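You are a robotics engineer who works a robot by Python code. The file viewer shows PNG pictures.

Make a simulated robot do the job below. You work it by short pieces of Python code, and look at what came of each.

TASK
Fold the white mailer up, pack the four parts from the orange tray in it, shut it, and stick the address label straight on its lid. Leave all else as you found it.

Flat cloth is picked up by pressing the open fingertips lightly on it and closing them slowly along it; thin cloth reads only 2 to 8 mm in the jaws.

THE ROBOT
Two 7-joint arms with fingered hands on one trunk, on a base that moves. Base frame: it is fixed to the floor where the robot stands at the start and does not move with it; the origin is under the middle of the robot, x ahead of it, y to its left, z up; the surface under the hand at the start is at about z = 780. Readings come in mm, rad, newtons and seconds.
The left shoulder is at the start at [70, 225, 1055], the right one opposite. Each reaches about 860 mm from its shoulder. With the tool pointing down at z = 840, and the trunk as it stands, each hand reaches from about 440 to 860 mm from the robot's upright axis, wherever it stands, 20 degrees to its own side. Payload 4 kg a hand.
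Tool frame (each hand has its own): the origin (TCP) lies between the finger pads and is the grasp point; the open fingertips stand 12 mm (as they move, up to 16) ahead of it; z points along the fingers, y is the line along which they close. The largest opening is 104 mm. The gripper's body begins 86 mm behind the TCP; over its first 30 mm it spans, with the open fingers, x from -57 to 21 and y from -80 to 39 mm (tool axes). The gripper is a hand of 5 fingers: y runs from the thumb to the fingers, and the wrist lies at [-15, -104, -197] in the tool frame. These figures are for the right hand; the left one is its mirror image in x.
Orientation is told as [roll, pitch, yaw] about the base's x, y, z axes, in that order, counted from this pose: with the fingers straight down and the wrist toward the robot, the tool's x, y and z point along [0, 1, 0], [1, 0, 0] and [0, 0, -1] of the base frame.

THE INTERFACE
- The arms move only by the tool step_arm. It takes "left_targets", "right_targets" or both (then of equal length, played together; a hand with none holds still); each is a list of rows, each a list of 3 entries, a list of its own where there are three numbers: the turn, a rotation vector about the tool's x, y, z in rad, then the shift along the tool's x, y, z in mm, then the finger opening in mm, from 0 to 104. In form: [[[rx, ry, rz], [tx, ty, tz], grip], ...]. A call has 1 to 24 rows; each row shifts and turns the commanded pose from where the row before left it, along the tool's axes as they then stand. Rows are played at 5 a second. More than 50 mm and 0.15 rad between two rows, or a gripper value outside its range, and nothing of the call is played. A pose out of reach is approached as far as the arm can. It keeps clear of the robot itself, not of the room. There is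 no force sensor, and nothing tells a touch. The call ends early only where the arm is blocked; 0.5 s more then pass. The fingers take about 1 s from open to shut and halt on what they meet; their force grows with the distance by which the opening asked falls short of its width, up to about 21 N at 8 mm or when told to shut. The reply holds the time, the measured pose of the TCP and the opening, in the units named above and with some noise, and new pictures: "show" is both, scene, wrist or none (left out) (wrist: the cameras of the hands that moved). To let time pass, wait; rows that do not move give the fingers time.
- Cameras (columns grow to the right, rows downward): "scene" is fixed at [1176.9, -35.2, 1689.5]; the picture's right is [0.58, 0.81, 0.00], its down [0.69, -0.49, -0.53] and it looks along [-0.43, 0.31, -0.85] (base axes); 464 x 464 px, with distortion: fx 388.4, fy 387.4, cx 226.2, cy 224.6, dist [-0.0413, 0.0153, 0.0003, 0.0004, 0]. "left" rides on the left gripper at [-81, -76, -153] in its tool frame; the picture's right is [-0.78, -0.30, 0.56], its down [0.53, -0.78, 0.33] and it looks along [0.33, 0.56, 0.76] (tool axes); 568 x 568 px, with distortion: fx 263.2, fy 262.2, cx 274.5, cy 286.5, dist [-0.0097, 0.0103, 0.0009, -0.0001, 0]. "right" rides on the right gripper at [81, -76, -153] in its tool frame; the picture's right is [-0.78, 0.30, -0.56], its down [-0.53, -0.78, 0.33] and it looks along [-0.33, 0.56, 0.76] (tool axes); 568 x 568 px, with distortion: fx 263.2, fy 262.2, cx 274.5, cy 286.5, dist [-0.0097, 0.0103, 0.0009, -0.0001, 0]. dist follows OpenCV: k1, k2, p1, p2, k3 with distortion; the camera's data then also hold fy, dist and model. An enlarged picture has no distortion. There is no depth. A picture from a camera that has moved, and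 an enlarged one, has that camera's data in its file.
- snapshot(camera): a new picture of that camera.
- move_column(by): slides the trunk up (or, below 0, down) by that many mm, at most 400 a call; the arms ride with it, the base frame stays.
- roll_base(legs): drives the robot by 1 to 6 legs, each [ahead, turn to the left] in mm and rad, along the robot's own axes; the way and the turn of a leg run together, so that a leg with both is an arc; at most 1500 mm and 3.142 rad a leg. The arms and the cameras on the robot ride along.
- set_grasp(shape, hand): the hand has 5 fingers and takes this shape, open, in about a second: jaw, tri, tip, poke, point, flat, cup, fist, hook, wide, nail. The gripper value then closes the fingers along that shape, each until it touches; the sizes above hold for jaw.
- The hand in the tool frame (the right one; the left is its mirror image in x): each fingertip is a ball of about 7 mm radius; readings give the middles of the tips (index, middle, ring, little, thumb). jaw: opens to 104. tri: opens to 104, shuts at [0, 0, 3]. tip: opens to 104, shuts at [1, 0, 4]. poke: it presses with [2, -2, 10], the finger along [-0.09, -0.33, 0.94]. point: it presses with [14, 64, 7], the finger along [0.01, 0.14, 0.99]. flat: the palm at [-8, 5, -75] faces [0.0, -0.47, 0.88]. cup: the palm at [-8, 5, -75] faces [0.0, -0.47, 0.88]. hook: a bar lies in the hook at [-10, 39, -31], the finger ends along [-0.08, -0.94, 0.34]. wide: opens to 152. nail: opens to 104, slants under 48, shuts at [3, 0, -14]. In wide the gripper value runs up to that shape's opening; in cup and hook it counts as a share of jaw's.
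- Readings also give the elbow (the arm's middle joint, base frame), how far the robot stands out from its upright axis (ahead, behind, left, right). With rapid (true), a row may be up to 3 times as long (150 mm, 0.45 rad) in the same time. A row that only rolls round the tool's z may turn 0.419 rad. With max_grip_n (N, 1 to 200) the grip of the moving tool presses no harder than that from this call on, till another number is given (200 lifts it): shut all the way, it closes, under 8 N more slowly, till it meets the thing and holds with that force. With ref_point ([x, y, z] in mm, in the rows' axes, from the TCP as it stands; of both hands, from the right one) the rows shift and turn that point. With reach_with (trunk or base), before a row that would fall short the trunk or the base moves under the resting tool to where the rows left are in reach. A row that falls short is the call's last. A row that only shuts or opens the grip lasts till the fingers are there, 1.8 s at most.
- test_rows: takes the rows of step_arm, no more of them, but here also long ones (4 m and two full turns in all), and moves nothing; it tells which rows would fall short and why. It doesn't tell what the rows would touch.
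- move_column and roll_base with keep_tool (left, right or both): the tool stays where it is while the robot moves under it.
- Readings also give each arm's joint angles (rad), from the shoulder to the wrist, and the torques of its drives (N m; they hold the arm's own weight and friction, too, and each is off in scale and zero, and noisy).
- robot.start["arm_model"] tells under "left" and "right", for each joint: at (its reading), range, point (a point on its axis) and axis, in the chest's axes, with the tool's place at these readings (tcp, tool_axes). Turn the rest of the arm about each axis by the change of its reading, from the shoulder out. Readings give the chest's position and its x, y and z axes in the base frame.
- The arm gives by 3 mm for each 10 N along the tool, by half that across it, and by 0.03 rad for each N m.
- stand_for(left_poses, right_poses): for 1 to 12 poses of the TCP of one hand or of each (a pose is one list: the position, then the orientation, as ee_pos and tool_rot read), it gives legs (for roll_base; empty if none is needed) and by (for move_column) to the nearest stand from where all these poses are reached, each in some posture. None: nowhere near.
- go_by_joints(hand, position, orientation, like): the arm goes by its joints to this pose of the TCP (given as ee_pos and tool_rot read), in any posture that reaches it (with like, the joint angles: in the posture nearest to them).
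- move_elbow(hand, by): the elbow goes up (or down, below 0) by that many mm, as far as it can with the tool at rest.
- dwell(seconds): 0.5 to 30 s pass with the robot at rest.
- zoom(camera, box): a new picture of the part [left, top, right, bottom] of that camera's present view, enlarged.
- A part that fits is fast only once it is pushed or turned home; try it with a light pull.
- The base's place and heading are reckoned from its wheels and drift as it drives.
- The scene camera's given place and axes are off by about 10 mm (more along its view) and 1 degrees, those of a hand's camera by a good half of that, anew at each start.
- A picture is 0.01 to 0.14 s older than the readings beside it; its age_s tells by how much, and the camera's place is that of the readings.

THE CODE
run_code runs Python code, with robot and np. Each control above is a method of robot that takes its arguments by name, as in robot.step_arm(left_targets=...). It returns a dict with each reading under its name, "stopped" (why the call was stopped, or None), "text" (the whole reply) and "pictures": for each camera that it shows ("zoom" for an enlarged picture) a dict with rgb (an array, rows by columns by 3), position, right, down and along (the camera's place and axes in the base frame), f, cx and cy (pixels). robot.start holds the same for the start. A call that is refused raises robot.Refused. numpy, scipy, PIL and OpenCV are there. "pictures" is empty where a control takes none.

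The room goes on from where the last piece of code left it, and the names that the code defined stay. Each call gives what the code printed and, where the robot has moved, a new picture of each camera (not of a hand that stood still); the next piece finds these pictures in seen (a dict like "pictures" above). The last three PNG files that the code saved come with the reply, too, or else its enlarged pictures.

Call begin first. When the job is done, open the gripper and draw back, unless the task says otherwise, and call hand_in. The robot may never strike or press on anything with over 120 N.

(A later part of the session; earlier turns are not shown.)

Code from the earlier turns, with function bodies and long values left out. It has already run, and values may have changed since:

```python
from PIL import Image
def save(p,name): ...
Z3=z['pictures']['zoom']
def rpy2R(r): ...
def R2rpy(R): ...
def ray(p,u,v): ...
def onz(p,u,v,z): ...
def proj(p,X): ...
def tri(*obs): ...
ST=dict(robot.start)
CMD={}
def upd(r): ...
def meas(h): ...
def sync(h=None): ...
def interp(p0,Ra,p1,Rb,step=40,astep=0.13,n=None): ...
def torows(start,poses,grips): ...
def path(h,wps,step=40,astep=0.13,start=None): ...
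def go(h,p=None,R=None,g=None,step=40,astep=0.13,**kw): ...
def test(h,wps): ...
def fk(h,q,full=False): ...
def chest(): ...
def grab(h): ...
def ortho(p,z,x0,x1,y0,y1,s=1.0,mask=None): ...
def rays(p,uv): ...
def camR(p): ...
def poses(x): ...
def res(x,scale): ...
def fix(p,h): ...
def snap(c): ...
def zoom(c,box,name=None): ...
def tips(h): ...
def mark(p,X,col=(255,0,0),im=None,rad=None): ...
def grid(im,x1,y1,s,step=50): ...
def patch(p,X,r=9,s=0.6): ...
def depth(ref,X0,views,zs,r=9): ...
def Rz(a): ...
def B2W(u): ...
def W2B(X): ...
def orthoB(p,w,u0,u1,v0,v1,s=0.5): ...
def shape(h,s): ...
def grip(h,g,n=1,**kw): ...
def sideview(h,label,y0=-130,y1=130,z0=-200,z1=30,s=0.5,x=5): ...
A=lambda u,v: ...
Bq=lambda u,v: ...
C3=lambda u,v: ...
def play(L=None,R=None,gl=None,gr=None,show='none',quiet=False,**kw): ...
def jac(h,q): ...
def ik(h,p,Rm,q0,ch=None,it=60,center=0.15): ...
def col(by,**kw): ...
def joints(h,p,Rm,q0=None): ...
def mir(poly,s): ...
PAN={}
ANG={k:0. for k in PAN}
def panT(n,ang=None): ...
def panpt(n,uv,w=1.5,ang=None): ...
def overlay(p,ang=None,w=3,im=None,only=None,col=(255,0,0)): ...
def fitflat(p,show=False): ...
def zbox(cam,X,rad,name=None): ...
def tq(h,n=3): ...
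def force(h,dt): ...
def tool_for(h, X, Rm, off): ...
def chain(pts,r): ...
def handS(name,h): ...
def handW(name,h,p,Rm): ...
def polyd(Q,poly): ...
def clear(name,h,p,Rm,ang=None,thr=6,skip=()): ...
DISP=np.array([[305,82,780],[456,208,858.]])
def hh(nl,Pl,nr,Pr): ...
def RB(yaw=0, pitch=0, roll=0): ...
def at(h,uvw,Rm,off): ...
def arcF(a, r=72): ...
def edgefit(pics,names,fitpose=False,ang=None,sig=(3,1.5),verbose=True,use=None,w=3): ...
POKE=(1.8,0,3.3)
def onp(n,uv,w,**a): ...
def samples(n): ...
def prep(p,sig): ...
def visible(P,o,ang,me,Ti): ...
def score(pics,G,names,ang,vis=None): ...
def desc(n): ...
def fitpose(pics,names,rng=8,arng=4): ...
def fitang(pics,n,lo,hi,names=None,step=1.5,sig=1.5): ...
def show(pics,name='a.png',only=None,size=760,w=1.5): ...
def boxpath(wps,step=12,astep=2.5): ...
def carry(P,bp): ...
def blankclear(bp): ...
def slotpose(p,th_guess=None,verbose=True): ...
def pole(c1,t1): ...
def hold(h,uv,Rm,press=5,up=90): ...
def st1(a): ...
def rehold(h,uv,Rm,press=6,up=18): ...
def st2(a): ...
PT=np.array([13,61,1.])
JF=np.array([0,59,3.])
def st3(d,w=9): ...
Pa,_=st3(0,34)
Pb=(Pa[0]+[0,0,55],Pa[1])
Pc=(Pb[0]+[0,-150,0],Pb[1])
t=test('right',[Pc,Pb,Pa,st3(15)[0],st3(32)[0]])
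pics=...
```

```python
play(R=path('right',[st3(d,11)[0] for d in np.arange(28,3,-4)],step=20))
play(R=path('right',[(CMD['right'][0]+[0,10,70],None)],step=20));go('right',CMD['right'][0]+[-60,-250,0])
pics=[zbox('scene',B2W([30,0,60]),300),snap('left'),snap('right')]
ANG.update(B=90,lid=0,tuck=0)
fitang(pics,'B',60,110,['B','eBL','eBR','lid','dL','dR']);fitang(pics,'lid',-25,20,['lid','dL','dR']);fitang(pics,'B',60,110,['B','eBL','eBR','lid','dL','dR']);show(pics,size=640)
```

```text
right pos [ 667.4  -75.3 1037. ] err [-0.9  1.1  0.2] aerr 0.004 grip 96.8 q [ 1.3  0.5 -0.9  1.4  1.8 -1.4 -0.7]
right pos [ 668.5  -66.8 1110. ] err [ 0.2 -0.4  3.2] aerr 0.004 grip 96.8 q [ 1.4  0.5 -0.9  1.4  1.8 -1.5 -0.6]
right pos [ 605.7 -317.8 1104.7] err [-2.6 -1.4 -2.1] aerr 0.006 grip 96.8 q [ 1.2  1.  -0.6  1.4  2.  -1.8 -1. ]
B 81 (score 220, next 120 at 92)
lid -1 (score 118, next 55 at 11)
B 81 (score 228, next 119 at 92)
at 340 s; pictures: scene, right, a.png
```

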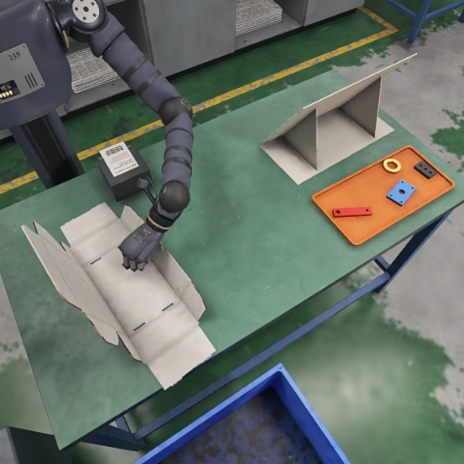

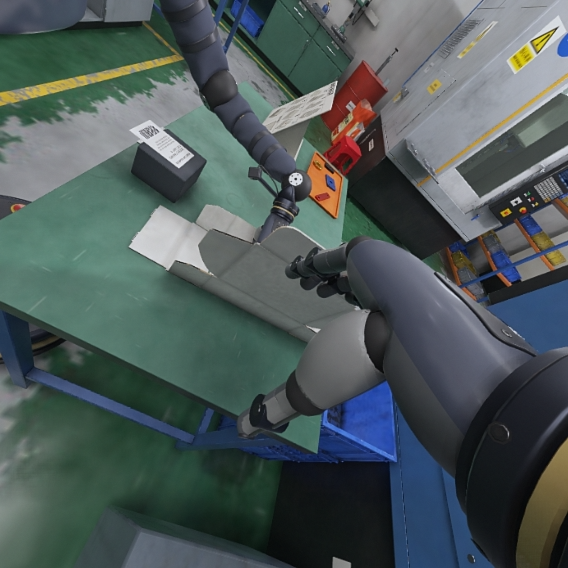

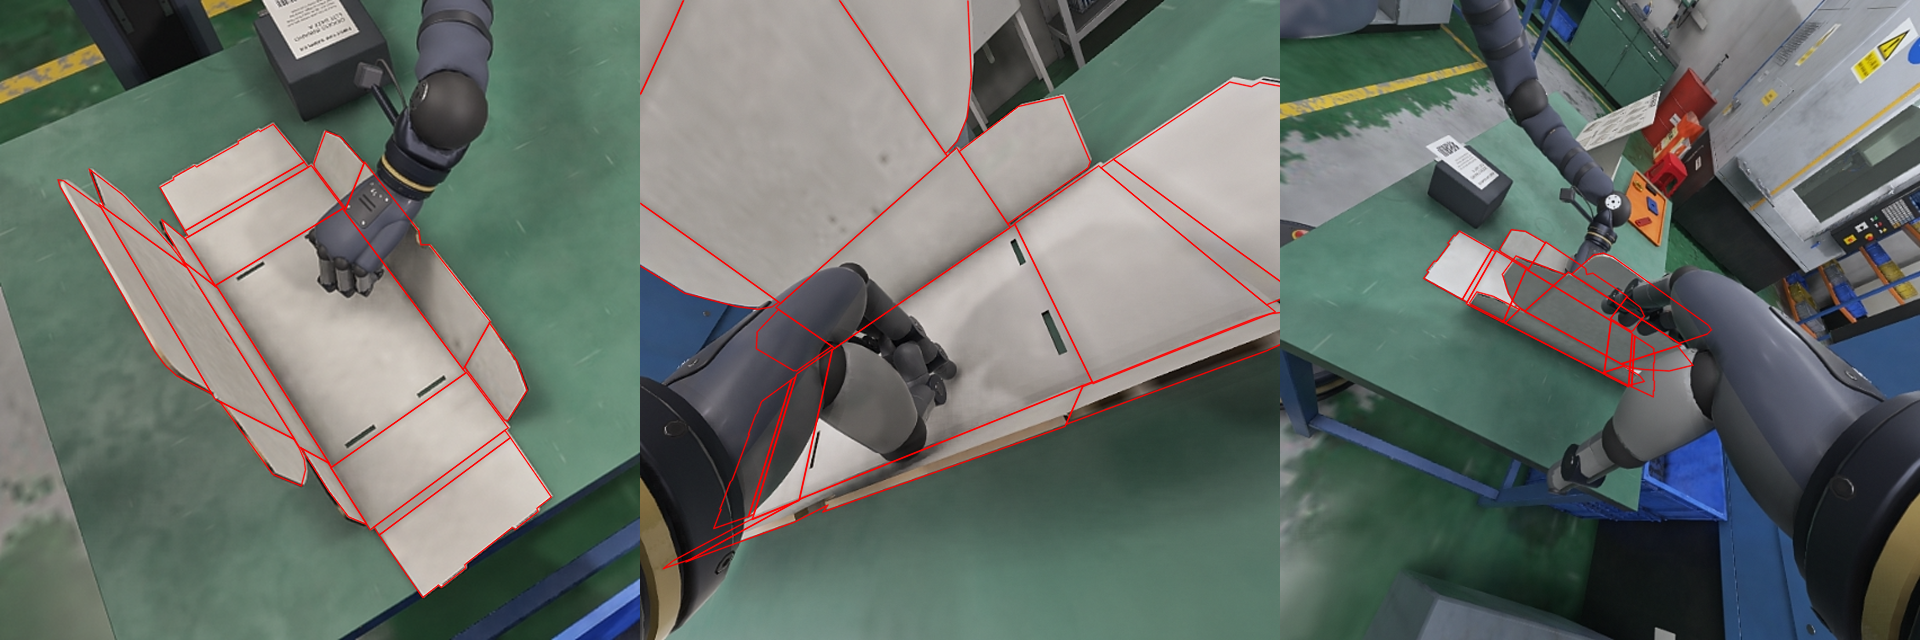

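```python
go('left',CMD['left'][0]+[0,0,110],step=20);go('left',*at('left',[-170,-25,130],RB(10,25),POKE))
shape('left','point');shape('right','poke')
RH=RB(88,12);Ph=at('right',[12,-45,6],RH,POKE)
def stF(a): 
    ang=dict(ANG,F=a);return at('left',panpt('F',(-134,-25),-6.5,ang)[0],RB(10,35-(a-58)*0.25),PT),ang
print(clear('poke','right',*Ph,dict(ANG,F=122),thr=12),ik('right',*Ph,ST['right_joint angles']))
for a in (58,90,122):
    P,ang=stF(a);print(clear('point','left',*P,ang),hh('point',P,'poke',Ph),ik('left',*P,ST['left_joint angles'])[1:])
wp=[at('right',[150,-290,230],RB(110,12),POKE),at('right',[10,-230,150],RH,POKE),at('right',[12,-45,100],RH,POKE)]
for P in path('right',wp)[::2]: print(clear('poke','right',*P,thr=12),hh('point',CMD['left'],'poke',P)[0],end=' | ')
print(test('right',wp+[Ph])[:300])
```

```text
left pos [661.2  34.  896.8] err [1.3 3.6 0.3] aerr 0.006 grip 0.0 q [ 0.9  0.4 -0.8  1.5  1.5 -1.3 -0.8]
left pos [671.8 166.3 912.9] err [ 3.3  0.9 -0.1] aerr 0.005 grip 0.0 q [ 0.7  0.7 -0.5  1.5  1.8 -1.3 -1. ]
[('index', 'table', 0), ('index', 'base', -3)] (array([ 0.6,  0.3, -1. ,  1.8, -0.1, -1.4,  1.1]), np.float64(1.6138017505142164e-15), np.float64(0.605408561181453), array([ 363.4, -302.5,  895. ]))
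[('index', 'F', -3)] (102, 'index', 'thumb') (np.float64(8.704952757797766e-16), np.float64(0.7093280832226003), array([331.9, 368.8, 903.5]))
[('index', 'F', -2)] (74, 'index', 'thumb') (np.float64(7.278525033189324e-16), np.float64(0.8051052749077408), array([343.6, 382.3, 920. ]))
[('index', 'F', -1)] (44, 'index', 'thumb') (np.float64(1.0750067202485203e-15), np.float64(0.8639175955425098), array([364.6, 382.8, 937.4]))
[] 416 | [] 391 | [] 371 | [] 360 | [] 356 | [] 296 | [] 238 | [] 182 | [] 131 | [] 103 | right hand would fall short: row 1, 2, 3 (row 1: joint 4 at its end (1 is at the shoulder); short by 78.0 mm and 0.332 rad; another posture of the arm reaches the last pose; with reach_with the robot looks for a place from which the rows are in reach)
right fingertips at the last pose, as now bent (
at 349 s; pictures: scene, right, left
```

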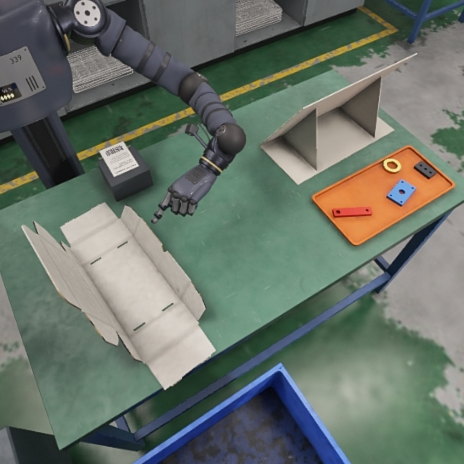

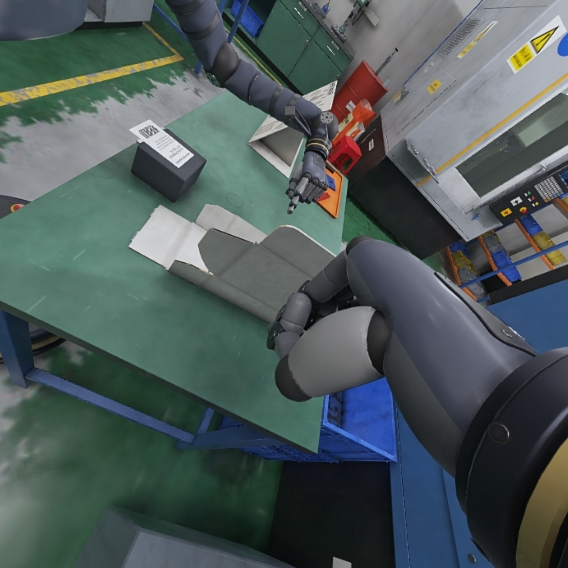

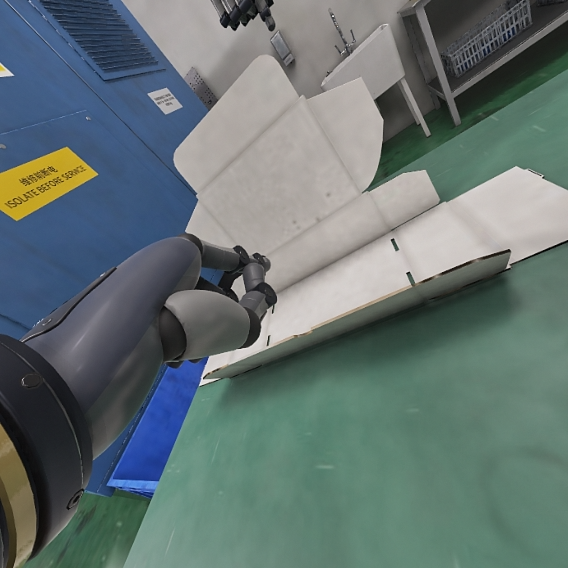

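```python
def armS(h,q):
    c,C=chest();_,_,_,pt=jac(h,q);W=c+pt@C.T
    return np.vstack([chain([W[3],W[5]],[55,42]),chain([W[1],W[3]],[58,55])])
STAND=np.array([[514,555,780],[705,978,1040.]])
def armclear(h,q=None,ang=None,thr=15):
    v=armS(h,ST[h+'_joint angles'] if q is None else q);Bp=W2B(v[:,:3]);out=[]
    for n in PAN:
        T=np.linalg.inv(panT(n,ang));Q=Bp@T[:3,:3].T+T[:3,3];d=(np.hypot(polyd(Q[:,:2],PAN[n][3]),Q[:,2]-1.5)-1.5-v[:,3]).min()
        if d<thr: out.append(('arm',n,round(d)))
    for nm,bx in(('DISP',DISP),('STAND',STAND),('TABLE',np.array([[275,-300,700],[1040,1040,780.]]))):
        d=(np.linalg.norm(np.maximum(0,np.maximum(bx[0]-v[:,:3],v[:,:3]-bx[1])),axis=1)-v[:,3]).min()
        if d<thr: out.append(('arm',nm,round(d)))
    return out
def check(h,shp,ps,ang=None,other=None,every=2,thr=8):
    q=ST[h+'_joint angles'];o='left' if h=='right' else 'right'
    for i,P in enumerate(ps):
        if i%every and i!=len(ps)-1: continue
        a=ang[i] if isinstance(ang,list) else ang
        q,e,mg,el=ik(h,*P,q,it=16,center=0.05);c=clear(shp,h,*P,a,thr=thr)+armclear(h,q,a)
        if other:
            d=hh(shp,P,other,CMD[o]) if h=='left' else hh(other,CMD[o],shp,P)
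            if d[0]<25: c.append(d)
        if e>0.01 or mg<0.15: c.append('ik e %.2f mg %.2f'%(e,mg))
        if c: print(' ',i,P[0],c)
    print('checked',len(ps),'q end',q)
RH=RB(85,18);Ph=at('right',[15,-55,6],RH,POKE)
wp=[([630,-120,1115],rpy2R([0,-0.3,1.0])),([640,0,1115],rpy2R([0,-0.3,0.5])),([635,0,1050],RH),at('right',[12,-55,100],RH,POKE)]
check('right','poke',path('right',wp+[Ph]),other='point');print(test('right',wp+[Ph])[:200])
```

```text
20 [644.7 -23.4 820.5] [('arm', 'dR', 14)]
  21 [644.8 -24.4 789.1] [('index', 'table', 0), ('index', 'base', -3), ('arm', 'dR', 13)]
checked 22 q end [ 1.1  0.4 -1.7  1.8  0.1 -1.5  1.7]
every row is in reach
right fingertips at the last pose, as now bent (base frame): [[650.0, -23.0, 787.0], [627.0, -33.0, 831.0], [621.0, -49.0, 836.0], [618.0, -62.0, 839.0], [634.0, -13.0, 826.0]]
at 349 s; pictures: scene
```

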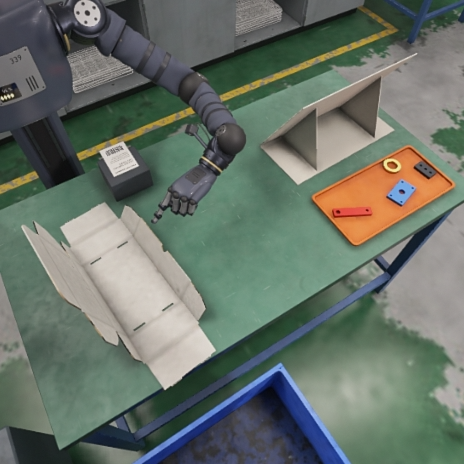

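```python
play(R=path('right',wp));print(armclear('right'))
hold('right',(15,-55),RH,press=6,up=30);print(armclear('right'))
def stF(a): 
    ang=dict(ANG,F=a);return at('left',panpt('F',(-134,-38),-6.5,ang)[0],RB(5,35-(a-58)*0.25),PT),ang
P,_=stF(58);Pa=(P[0]+B2W([-30,0,0])-B2W([0,0,0]),P[1])
aa=np.arange(56,123,4);ps=[stF(a)[0] for a in aa]
check('left','point',ps,[stF(a)[1] for a in aa],other='poke',every=8,thr=3)
play(L=path('left',[(Pa[0]+[0,10,50],Pa[1]),Pa]));print(ST['left_fingertips'][0])
play(L=path('left',ps,step=12))
ANG['F']=120
pics=[zbox('scene',B2W([0,0,40]),260),snap('right')]
fitpose(pics,['base','oL','iL','oR','iR'],3,1.5);fitang(pics,'F',95,140,desc('F'));show(pics,size=640)
```

```text
right pos [645.3 -21.6 882.5] err [ 0.7 -0.2 -0.6] aerr 0.002 grip 0.1 q [ 1.1  0.4 -1.5  2.   0.2 -1.6  1.5]
[]
right pos [646.5 -24.3 792.3] err [1.7 0.1 5.9] aerr 0.009 grip 0.1 q [ 1.   0.4 -1.6  1.8  0.  -1.4  1.6]
[]
  0 [662.8 159.7 790.5] [('index', 'F', -3)]
  8 [663.6 134.9 811.9] [('index', 'F', -2)]
  16 [664.7 106.1 816.3] [('index', 'F', -1)]
checked 17 q end [ 0.7  0.5 -0.6  1.4  1.6 -1.2 -1.1]
left pos [660.6 188.  792.3] err [-0.8 -0.4  0. ] aerr 0.006 grip 0.0 q [ 0.6  0.5 -0.4  1.1  1.9 -1.4 -1.6]
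[-13.0, 58.8, 2.5]
left pos [665.9 108.6 817.7] err [1.2 2.5 1.4] aerr 0.003 grip 0.0 q [ 0.7  0.5 -0.6  1.3  1.6 -1.2 -1.1]
pose [700.3  -4.1 780. ] -87.27 score 218
F 120 (score 138, next 115 at 100)
at 362 s; pictures: scene, right, left, a.png
```

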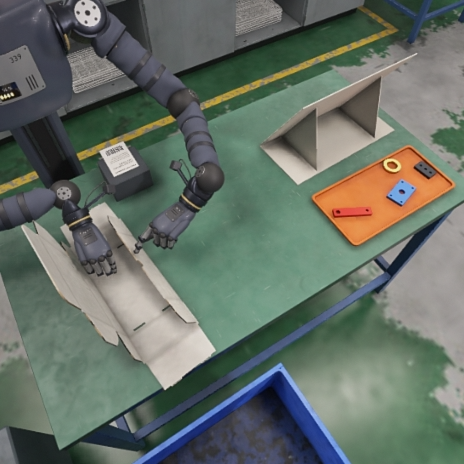

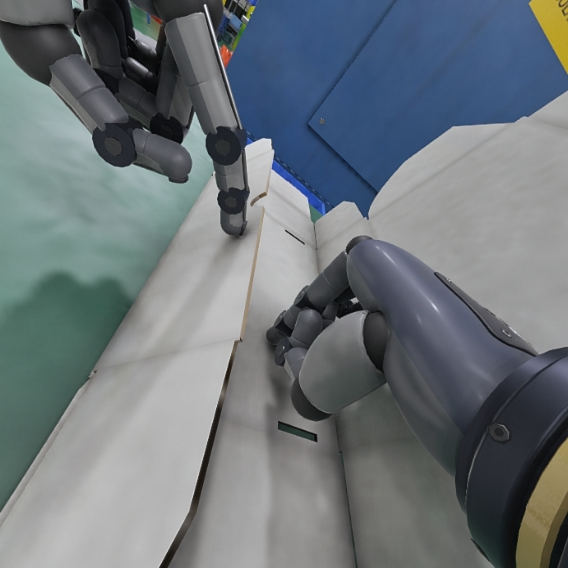

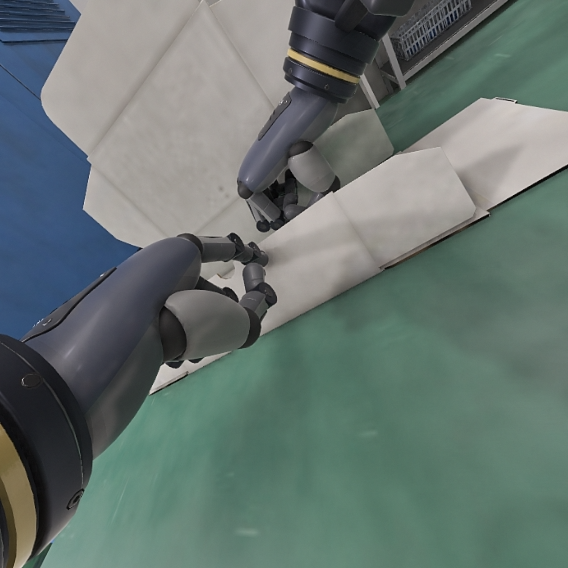

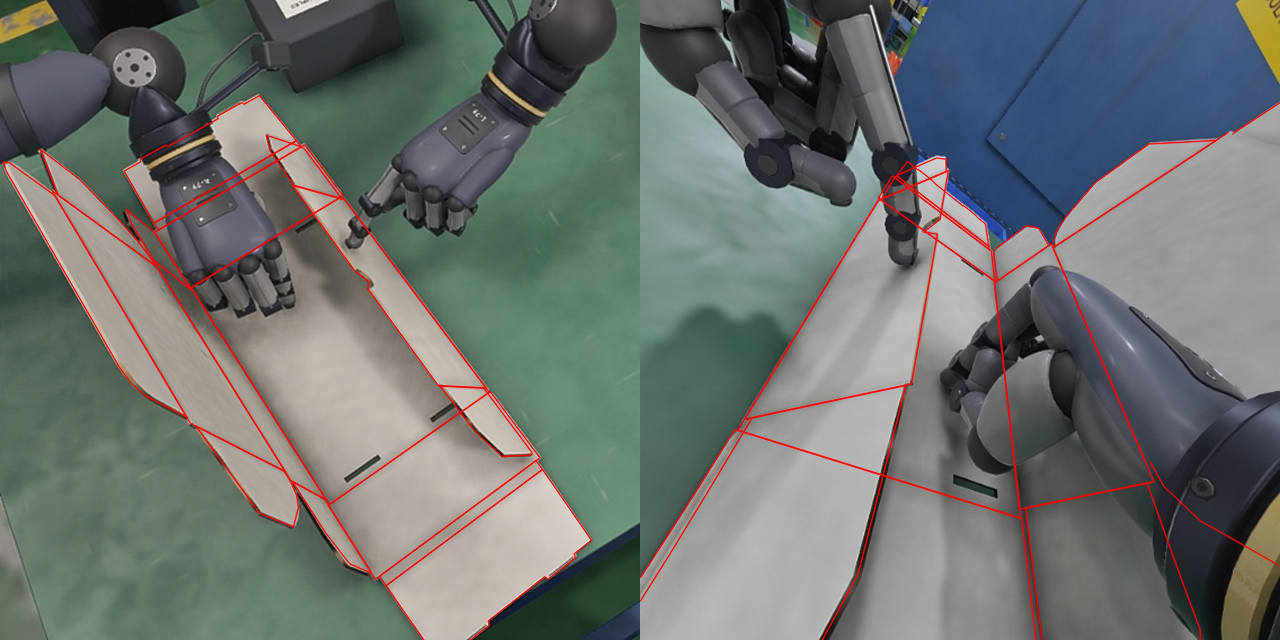

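```python
upd(robot.dwell(seconds=3))
play(L=path('left',[stF(a)[0] for a in np.arange(115,50,-8)],step=15))
pics=[zbox('scene',B2W([0,0,40]),260),snap('right'),snap('left')]
fitang(pics,'F',65,110,desc('F'),step=1)
upd(robot.dwell(seconds=10))
pics=[zbox('scene',B2W([0,0,40]),260),snap('right'),snap('left')]
fitang(pics,'F',65,110,desc('F'),step=1);fitang(pics,'B',60,110,['B','eBL','eBR','lid','dL','dR'],step=1)
```

```text
left pos [664.7 164.1 785.9] err [1.7 0.7 0.1] aerr 0.004 grip 96.1 q [ 0.6  0.5 -0.4  1.1  1.9 -1.4 -1.6]
F 85 (score 159, next 109 at 94)
F 85 (score 155, next 104 at 94)
B 81 (score 187, next 69 at 95)
at 377 s; pictures: scene, left, 463_zoom.png, 467_zoom.png
```

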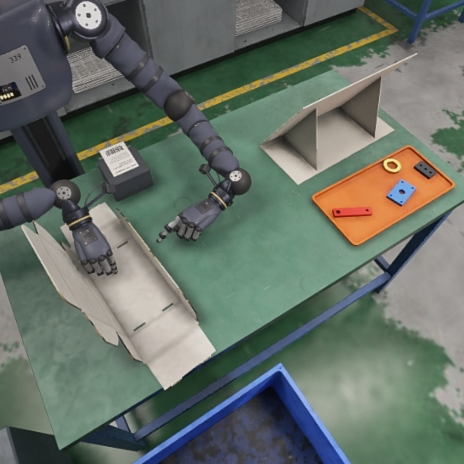

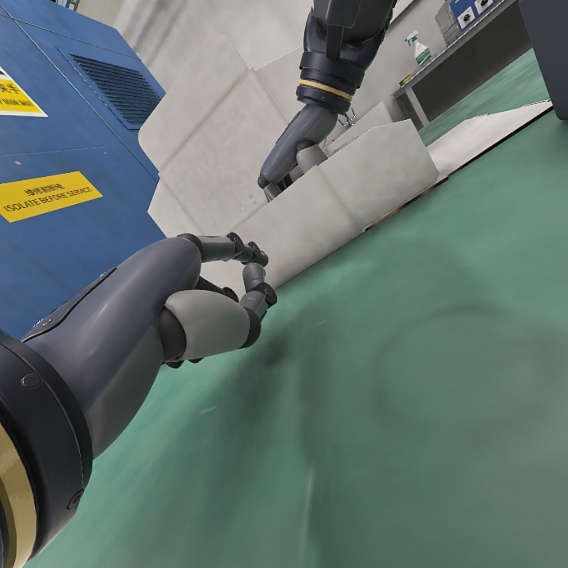

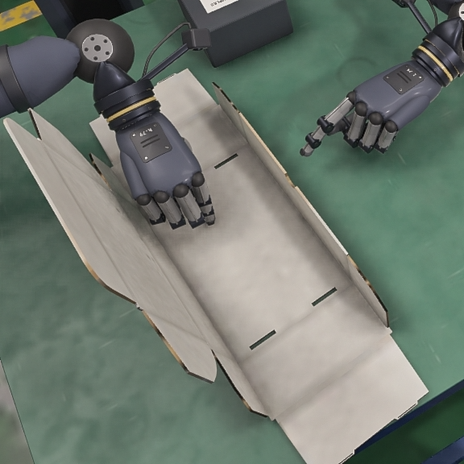

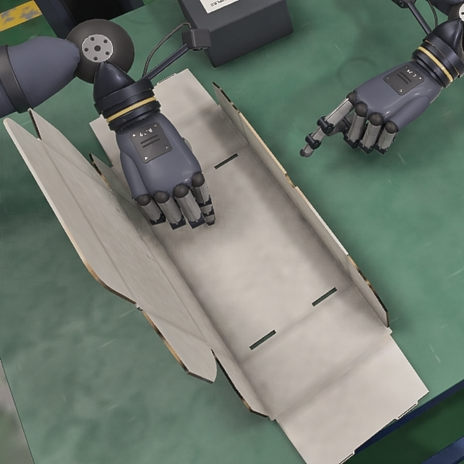

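```python
play(L=path('left',[stF(a)[0] for a in np.arange(76,126.1,5)],step=12));upd(robot.dwell(seconds=3))
play(L=path('left',[stF(a)[0] for a in np.arange(115,60,-8)],step=15))
pics=[zbox('scene',B2W([0,0,40]),260),snap('right'),snap('left')]
fitang(pics,'F',75,100,desc('F'),step=1)
go('left',*at('left',[-150,-10,130],RB(0,20),PT))
go('right',CMD['right'][0]+[0,0,100],step=20)
Pw=at('right',[0,-190,110],RB(90,20),POKE)
print(test('right',[Pw])[:200]);check('right','poke',path('right',[Pw]))
def stE(n,a,yaw,pitch=25):
    ang=dict(ANG,**{n:a});su=-1 if n[1]=='F' else 1;sv=-1 if n[2]=='R' else 1
    return at('right' if sv<0 else 'left',panpt(n,(su*104,sv*172),-6.5,ang)[0],RB(-sv*yaw,pitch),PT),ang
Ph=at('left',[-10,0,6],RB(-10,12),POKE)
for n,yw,pt in(('eBR',lambda a:100-a*0.3,25),('eFR',lambda a:105-a*0.1,15)):
    aa=np.arange(0,125,10);sv=CMD['left'];CMD['left']=Ph
    check('right','point',[stE(n,a,yw(a),pt)[0] for a in aa],[stE(n,a,yw(a))[1] for a in aa],other='poke',thr=5);CMD['left']=sv
```

```text
left pos [665.9 105.8 816.8] err [0.8 3.8 1.6] aerr 0.007 grip 0.0 q [ 0.7  0.5 -0.6  1.4  1.6 -1.2 -1.1]
left pos [665.  153.8 799.7] err [1.8 0.7 0.1] aerr 0.005 grip 0.0 q [ 0.6  0.5 -0.4  1.2  1.9 -1.3 -1.5]
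F 97 (score 192, next 125 at 88)
left pos [695.5 205.1 891.8] err [2.  1.6 1.7] aerr 0.007 grip 0.0 q [ 0.9  0.6 -0.6  1.1  1.8 -1.5 -1.3]
right pos [645.7 -23.  888.1] err [0.9 1.4 1.7] aerr 0.002 grip 0.1 q [ 1.1  0.4 -1.5  2.   0.2 -1.6  1.5]
every row is in reach
right fingertips at the last pose, as now bent (base frame): [[512.0, -12.0, 890.0], [490.0, -25.0, 936.0], [486.0, -42.0, 942.0], [482.0, -54.0, 948.0], [492.0, -10.0, 930.0]]
  2 [543.3 -17.3 891.4] ['ik e 0.00 mg 0.15']
  3 [509.5 -15.  893.1] ['ik e 0.00 mg 0.06']
checked 4 q end [ 1.   0.4 -1.6  2.4  0.  -1.9  1.6]
  0 [ 481.3 -125.4  783. ] [('index', 'eBR', -2), 'ik e 0.00 mg 0.14']
  2 [ 478.7 -100.3  786.1] [('index', 'eBR', -2)]
  4 [483.5 -76.1 789. ] [('index', 'eBR', -2)]
  6 [494.9 -55.1 791.3] [('index', 'eBR', -3)]
  8 [511.4 -39.1 792.8] [('index', 'eBR', -3)]
  10 [531.  -29.4 793.2] [('index', 'eBR', -2), 'ik e 0.00 mg 0.13']
  12 [551.3 -26.6 792.6] [('index', 'eBR', -2), 'ik e 0.00 mg 0.12']
checked 13 q end [ 0.4  0.2 -1.3  1.9 -0.7 -1.9  1.4]
  0 [472.3  37.7 795.4] [('index', 'eFR', -2)]
  2 [472.9  20.  793. ] [('index', 'eFR', 1)]
  4 [480.2   4.  790.8] [('index', 'eFR', 0)]
  6 [493.2  -8.1 789. ] [('index', 'eFR', -1)]
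  8 [510.3 -14.5 787.9] [('index', 'eFR', -2)]
  10 [529.3 -14.4 787.5] [('index', 'eFR', -3)]
  12 [547.7  -7.4 788. ] [('index', 'eFR', -3)]
checked 13 q end [ 0.8  0.4 -1.5  2.1 -0.1 -1.6  1.5]
at 388 s; pictures: scene, right, left, 474_zoom.png
```

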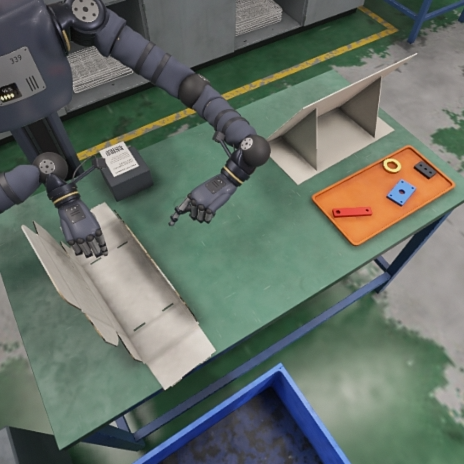

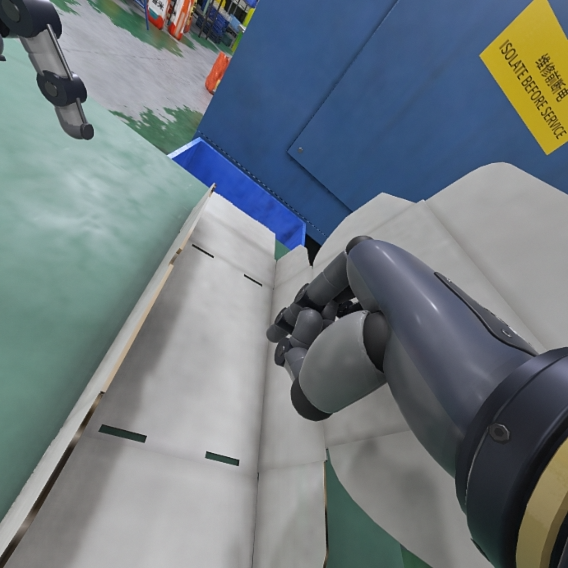

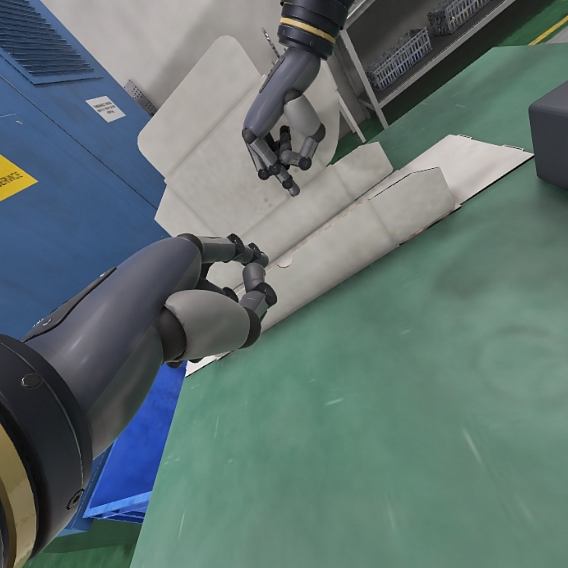

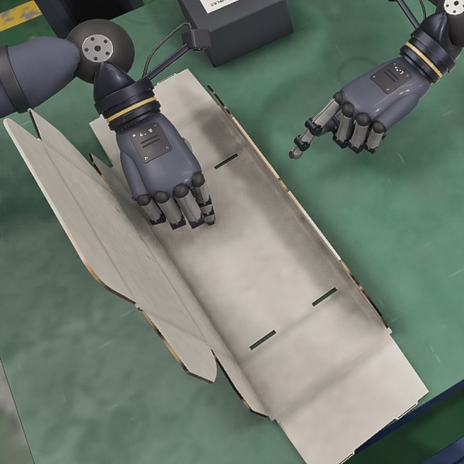

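```python
hold('right',(15,-55),RH,press=6,up=30)
def stFi(a,w=9.5): 
    ang=dict(ANG,F=a);return at('left',panpt('F',(-135,-28),w,ang)[0],RB(5,0),PT),ang
P,_=stFi(97,22)
check('left','point',[(P[0]+[0,0,50],P[1]),P]+[stFi(a)[0] for a in(97,85,70)],[ANG]*3+[stFi(a)[1] for a in(85,70)],other='poke',every=1,thr=3)
play(L=path('left',[(P[0]+[0,0,50],P[1])]));go('left',*P,step=12)
play(L=path('left',[stFi(a)[0] for a in (97,90,83,76,70)],step=12));upd(robot.dwell(seconds=1))
pics=[zbox('scene',B2W([0,0,40]),260),snap('right')];fitang(pics,'F',55,90,desc('F'),step=1)
play(L=path('left',[stFi(a)[0] for a in (80,90,104)],step=12))
pics=[zbox('scene',B2W([0,0,40]),260),snap('right')];fitang(pics,'F',75,100,desc('F'),step=1)
```

```text
right pos [646.9 -24.5 791.9] err [ 1.9 -1.   5.5] aerr 0.010 grip 0.1 q [ 1.   0.4 -1.6  1.8  0.  -1.4  1.6]
  2 [674.2 117.6 840.1] [('index', 'F', -1)]
  3 [673.6 129.8 842. ] [('index', 'F', 2)]
checked 5 q end [ 0.9  0.6 -0.9  1.4  1.5 -1.3 -0.9]
left pos [674.8 107.9 888.3] err [ 0.1  2.7 -0.3] aerr 0.008 grip 0.0 q [ 1.   0.5 -0.8  1.4  1.4 -1.4 -0.8]
left pos [675.8 106.4 839.1] err [1.1 1.2 0.5] aerr 0.009 grip 0.0 q [ 0.9  0.5 -0.8  1.4  1.4 -1.4 -0.9]
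left pos [675.3 146.8 841.6] err [2.5 1.5 0.9] aerr 0.008 grip 0.0 q [ 0.9  0.6 -0.8  1.4  1.4 -1.4 -0.9]
F 71 (score 111, next 45 at 89)
left pos [675.7 112.  837.8] err [ 1.2  1.3 -0. ] aerr 0.009 grip 95.9 q [ 0.9  0.5 -0.8  1.4  1.4 -1.4 -0.9]
F 82 (score 107, next 65 at 94)
at 398 s; pictures: scene, right, left, 487_zoom.png, 490_zoom.png
```

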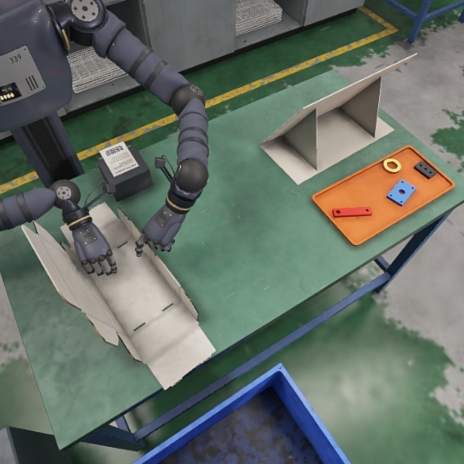

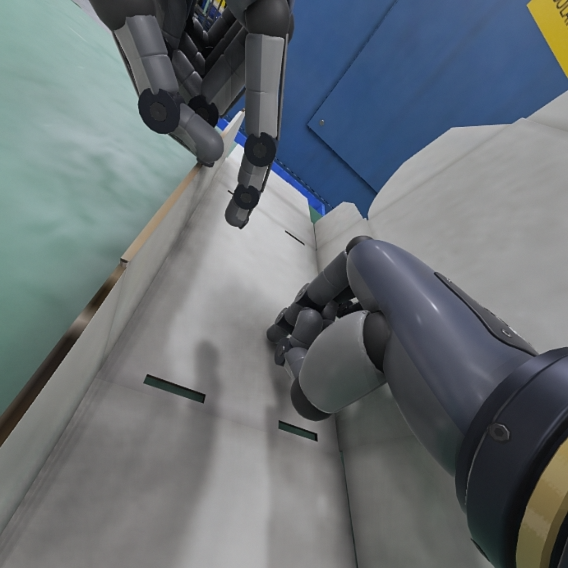

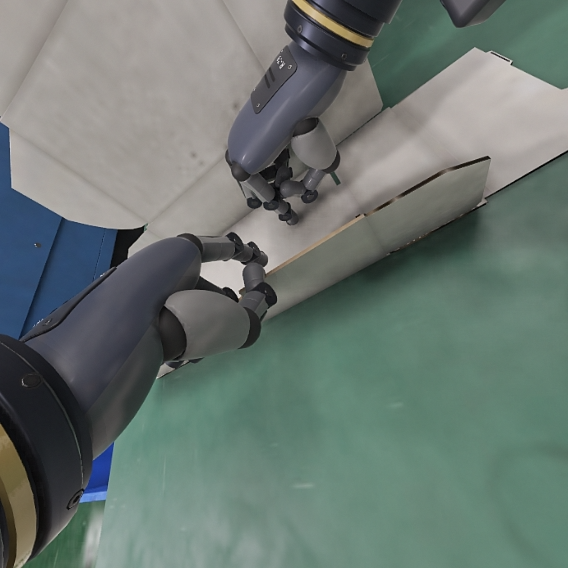

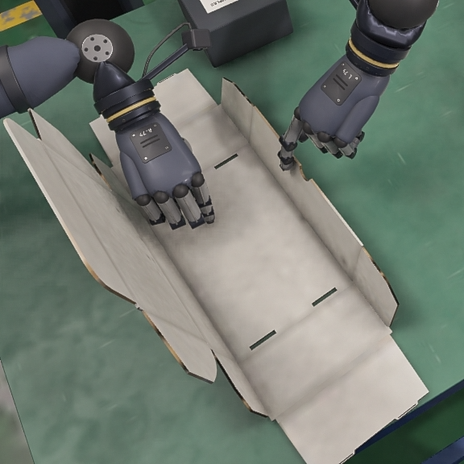

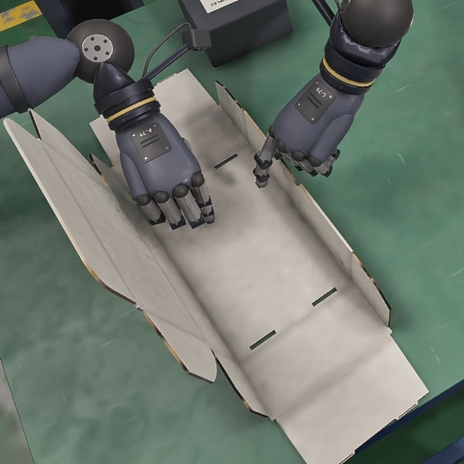

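```python
go('left',CMD['left'][0]+[0,0,45],step=15)
pics=[zbox('scene',B2W([0,0,40]),260),snap('right')];fitang(pics,'F',75,100,desc('F'),step=1)
P,_=stF(66)
play(L=path('left',[(P[0]+[0,0,70],P[1]),P],step=25))
play(L=path('left',[stF(a)[0] for a in np.arange(76,114.1,4.75)],step=12));upd(robot.dwell(seconds=2))
play(L=path('left',[stF(a)[0] for a in np.arange(106,64,-8)],step=15))
pics=[zbox('scene',B2W([0,0,40]),260),snap('right'),snap('left')];fitang(pics,'F',75,100,desc('F'),step=1)
```

```text
left pos [674.2 112.4 883.6] err [-0.3  1.7  0.8] aerr 0.009 grip 95.9 q [ 1.   0.5 -0.8  1.4  1.4 -1.4 -0.8]
F 81 (score 110, next 67 at 94)
left pos [663.7 154.2 798.9] err [0.5 0.4 0.1] aerr 0.008 grip 95.9 q [ 0.6  0.5 -0.5  1.2  1.9 -1.3 -1.5]
left pos [665.2 113.1 817.9] err [0.5 0.8 1.1] aerr 0.009 grip 0.0 q [ 0.7  0.5 -0.6  1.3  1.7 -1.2 -1.2]
left pos [663.1 154.4 796.5] err [-0.1  0.6 -2.3] aerr 0.005 grip 96.1 q [ 0.6  0.5 -0.5  1.2  1.9 -1.3 -1.5]
F 91 (score 195, next 132 at 100)
at 407 s; pictures: scene, left, 494_zoom.png, 500_zoom.png
```

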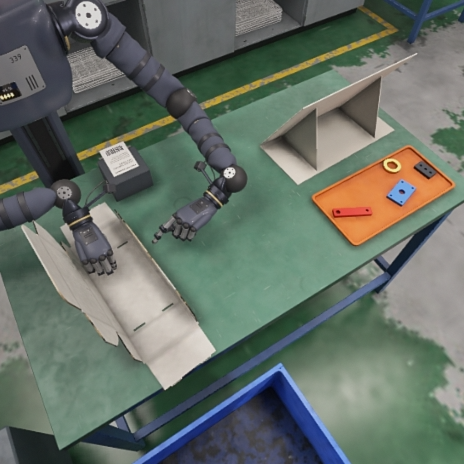

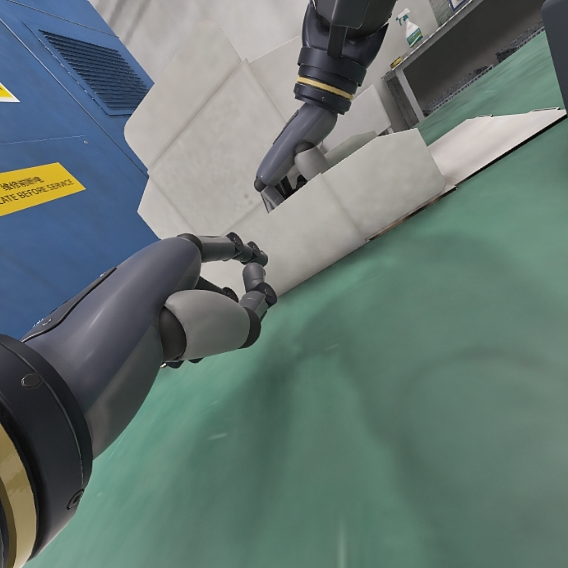

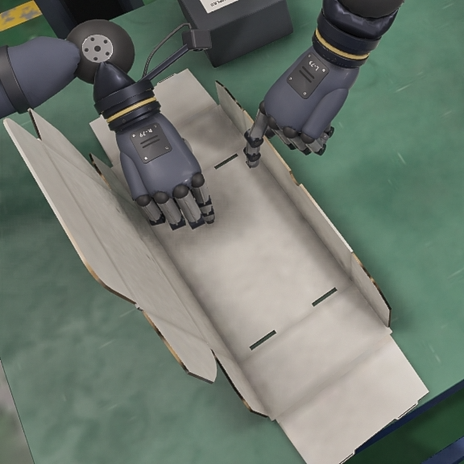

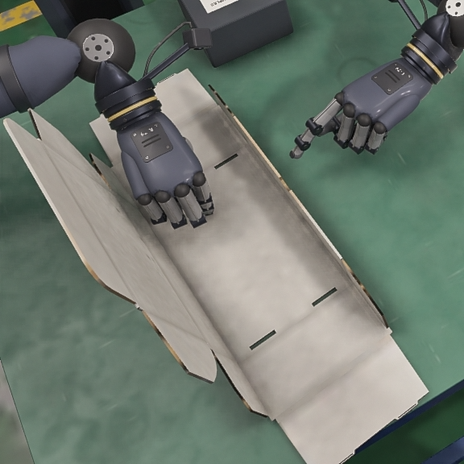

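```python
go('left',*at('left',[-150,10,130],RB(0,20),PT),quiet=True)
go('right',CMD['right'][0]+[0,0,90],step=20,quiet=True)
col(50)
go('right',*at('right',[-5,-200,110],RB(100,20),POKE))
shape('right','point');shape('left','poke')
RHL=RB(5,10)
hold('left',(-5,0),RHL,press=6,up=100)
n='eFR';aa=np.arange(-4,119,6)
E=[stE(n,a,105-a*0.1,15) for a in aa]
Pa=stE(n,-22,105,15)[0];Pu=(Pa[0]+[0,0,65],Pa[1])
check('right','point',path('right',[Pu,Pa]),other='poke',thr=5,every=1)
check('right','point',[e[0] for e in E],[e[1] for e in E],other='poke',thr=5,every=4)
```

```text
chest [102.1, 0.3, 1203.5]
right pos [499.9 -10.3 894.9] err [0.3 0.3 1.8] aerr 0.008 grip 0.1 q [ 1.   0.5 -1.7  2.3 -0.1 -1.7  1.6]
left pos [702.    0.1 791.1] err [ 0.2 -1.6  4.6] aerr 0.005 grip 0.1 q [ 0.8  0.2 -0.8  1.   1.4 -1.1 -1.1]
  3 [478.3  61.6 827.7] [('thumb', 'DISP', 12)]
  4 [478.3  61.6 795.2] [('middle', 'eFR', -3), ('thumb', 'DISP', 0)]
checked 5 q end [ 0.7  0.3 -1.7  2.  -0.2 -1.5  1.5]
  0 [472.9  44.3 794.9] [('index', 'eFR', -5), ('thumb', 'DISP', 15)]
  4 [472.7  22.8 794.5] [('index', 'eFR', 0)]
  8 [482.2   3.9 794.1] [('index', 'eFR', -1)]
  12 [499.5  -8.9 793.8] [('index', 'eFR', -2)]
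  16 [521.5 -12.8 793.7] [('index', 'eFR', -3)]
  20 [544.1  -6.8 793.7] [('index', 'eFR', -3)]
checked 21 q end [ 0.7  0.4 -1.6  2.  -0.2 -1.5  1.5]
at 420 s; pictures: scene, right, left
```

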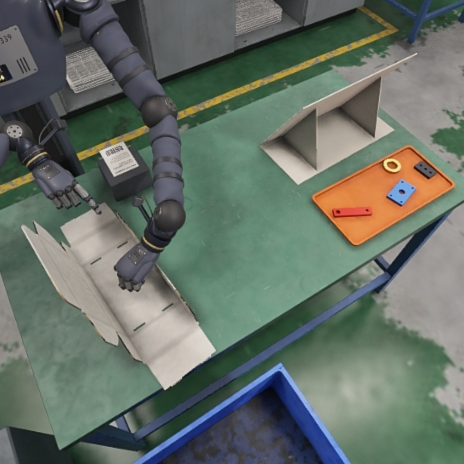

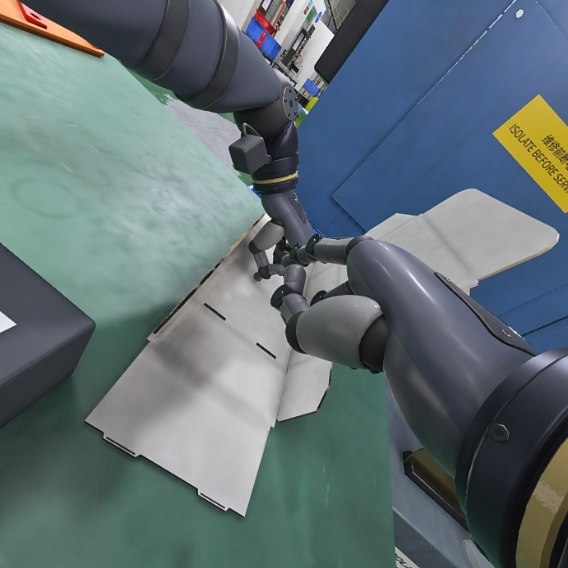

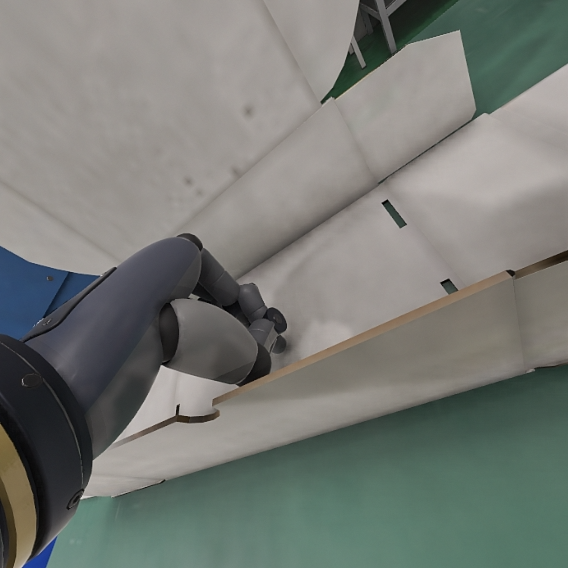

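```python
E=[stE(n,a,100-a*0.05,18) for a in aa]
Pa=stE(n,-12,100,18)[0];Pu=(Pa[0]+[0,0,65],Pa[1])
check('right','point',path('right',[Pu,Pa]),other='poke',thr=3,every=1)
play(R=path('right',[Pu]));go('right',*Pa,step=12)
play(R=[e[0] for e in E]);upd(robot.dwell(seconds=1.5))
ANG[n]=118
pics=[zbox('scene',B2W([0,-100,40]),200),snap('left'),snap('right')];fitang(pics,n,80,140);show(pics,size=640,only=['base','F','B','eFR','eBR','oR','iR'])
```

```text
3 [472.9  57.3 824.4] [('thumb', 'DISP', 8)]
  4 [472.9  57.3 791.9] [('thumb', 'DISP', 2)]
checked 5 q end [ 0.7  0.3 -1.7  2.  -0.3 -1.6  1.5]
right pos [470.5  54.6 857.3] err [-2.4 -2.7  0.4] aerr 0.009 grip 95.9 q [ 0.9  0.2 -1.8  2.2 -0.2 -1.8  1.6]
right pos [471.3  56.6 792.8] err [-1.6 -0.7  0.9] aerr 0.009 grip 95.9 q [ 0.8  0.3 -1.8  2.  -0.3 -1.6  1.7]
right pos [545.1  -8.3 790.9] err [-0.1 -0.8  0.3] aerr 0.008 grip 95.9 q [ 0.9  0.4 -1.8  2.  -0.2 -1.5  1.7]
eFR 118 (score 53, next 20 at 108)
at 430 s; pictures: scene, right, a.png
```

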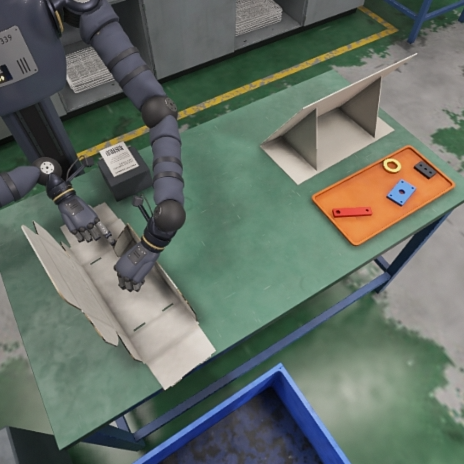

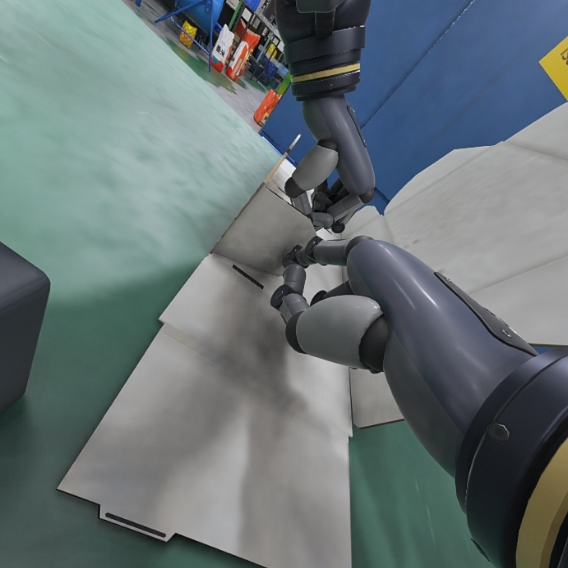

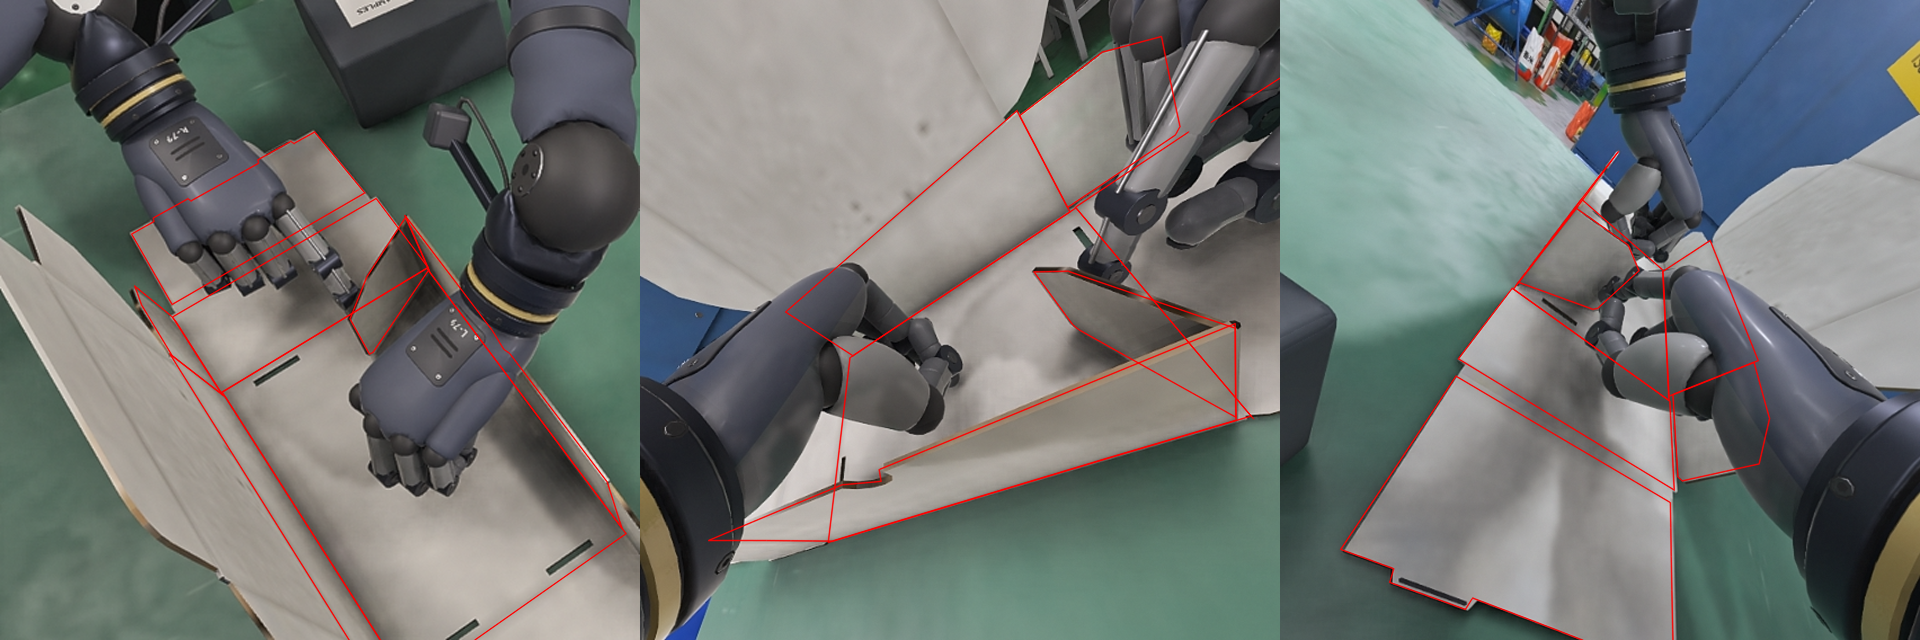

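```python
play(R=path('right',[stE(n,100,95,18)[0],at('right',[-18,-165,30],RB(95,18),PT)],step=12))
pics=[zbox('scene',B2W([0,-100,40]),200),snap('left'),snap('right')];fitang(pics,n,50,120,step=1);fitang(pics,'F',80,105,['F','eFL'],step=1)
z=zoom('scene',[85,130,165,210]);Image.fromarray(np.hstack([Z3['rgb'],z['rgb']])).save('a.png')
```

```text
right pos [477.9 -16.3 792.8] err [-0.7 -1.6  0.7] aerr 0.010 grip 0.0 q [ 0.8  0.5 -1.9  2.1 -0.3 -1.6  1.7]
eFR 83 (score 51, next 31 at 74)
F 95 (score 100, next 52 at 80)
at 432 s; pictures: scene, right, a.png
```

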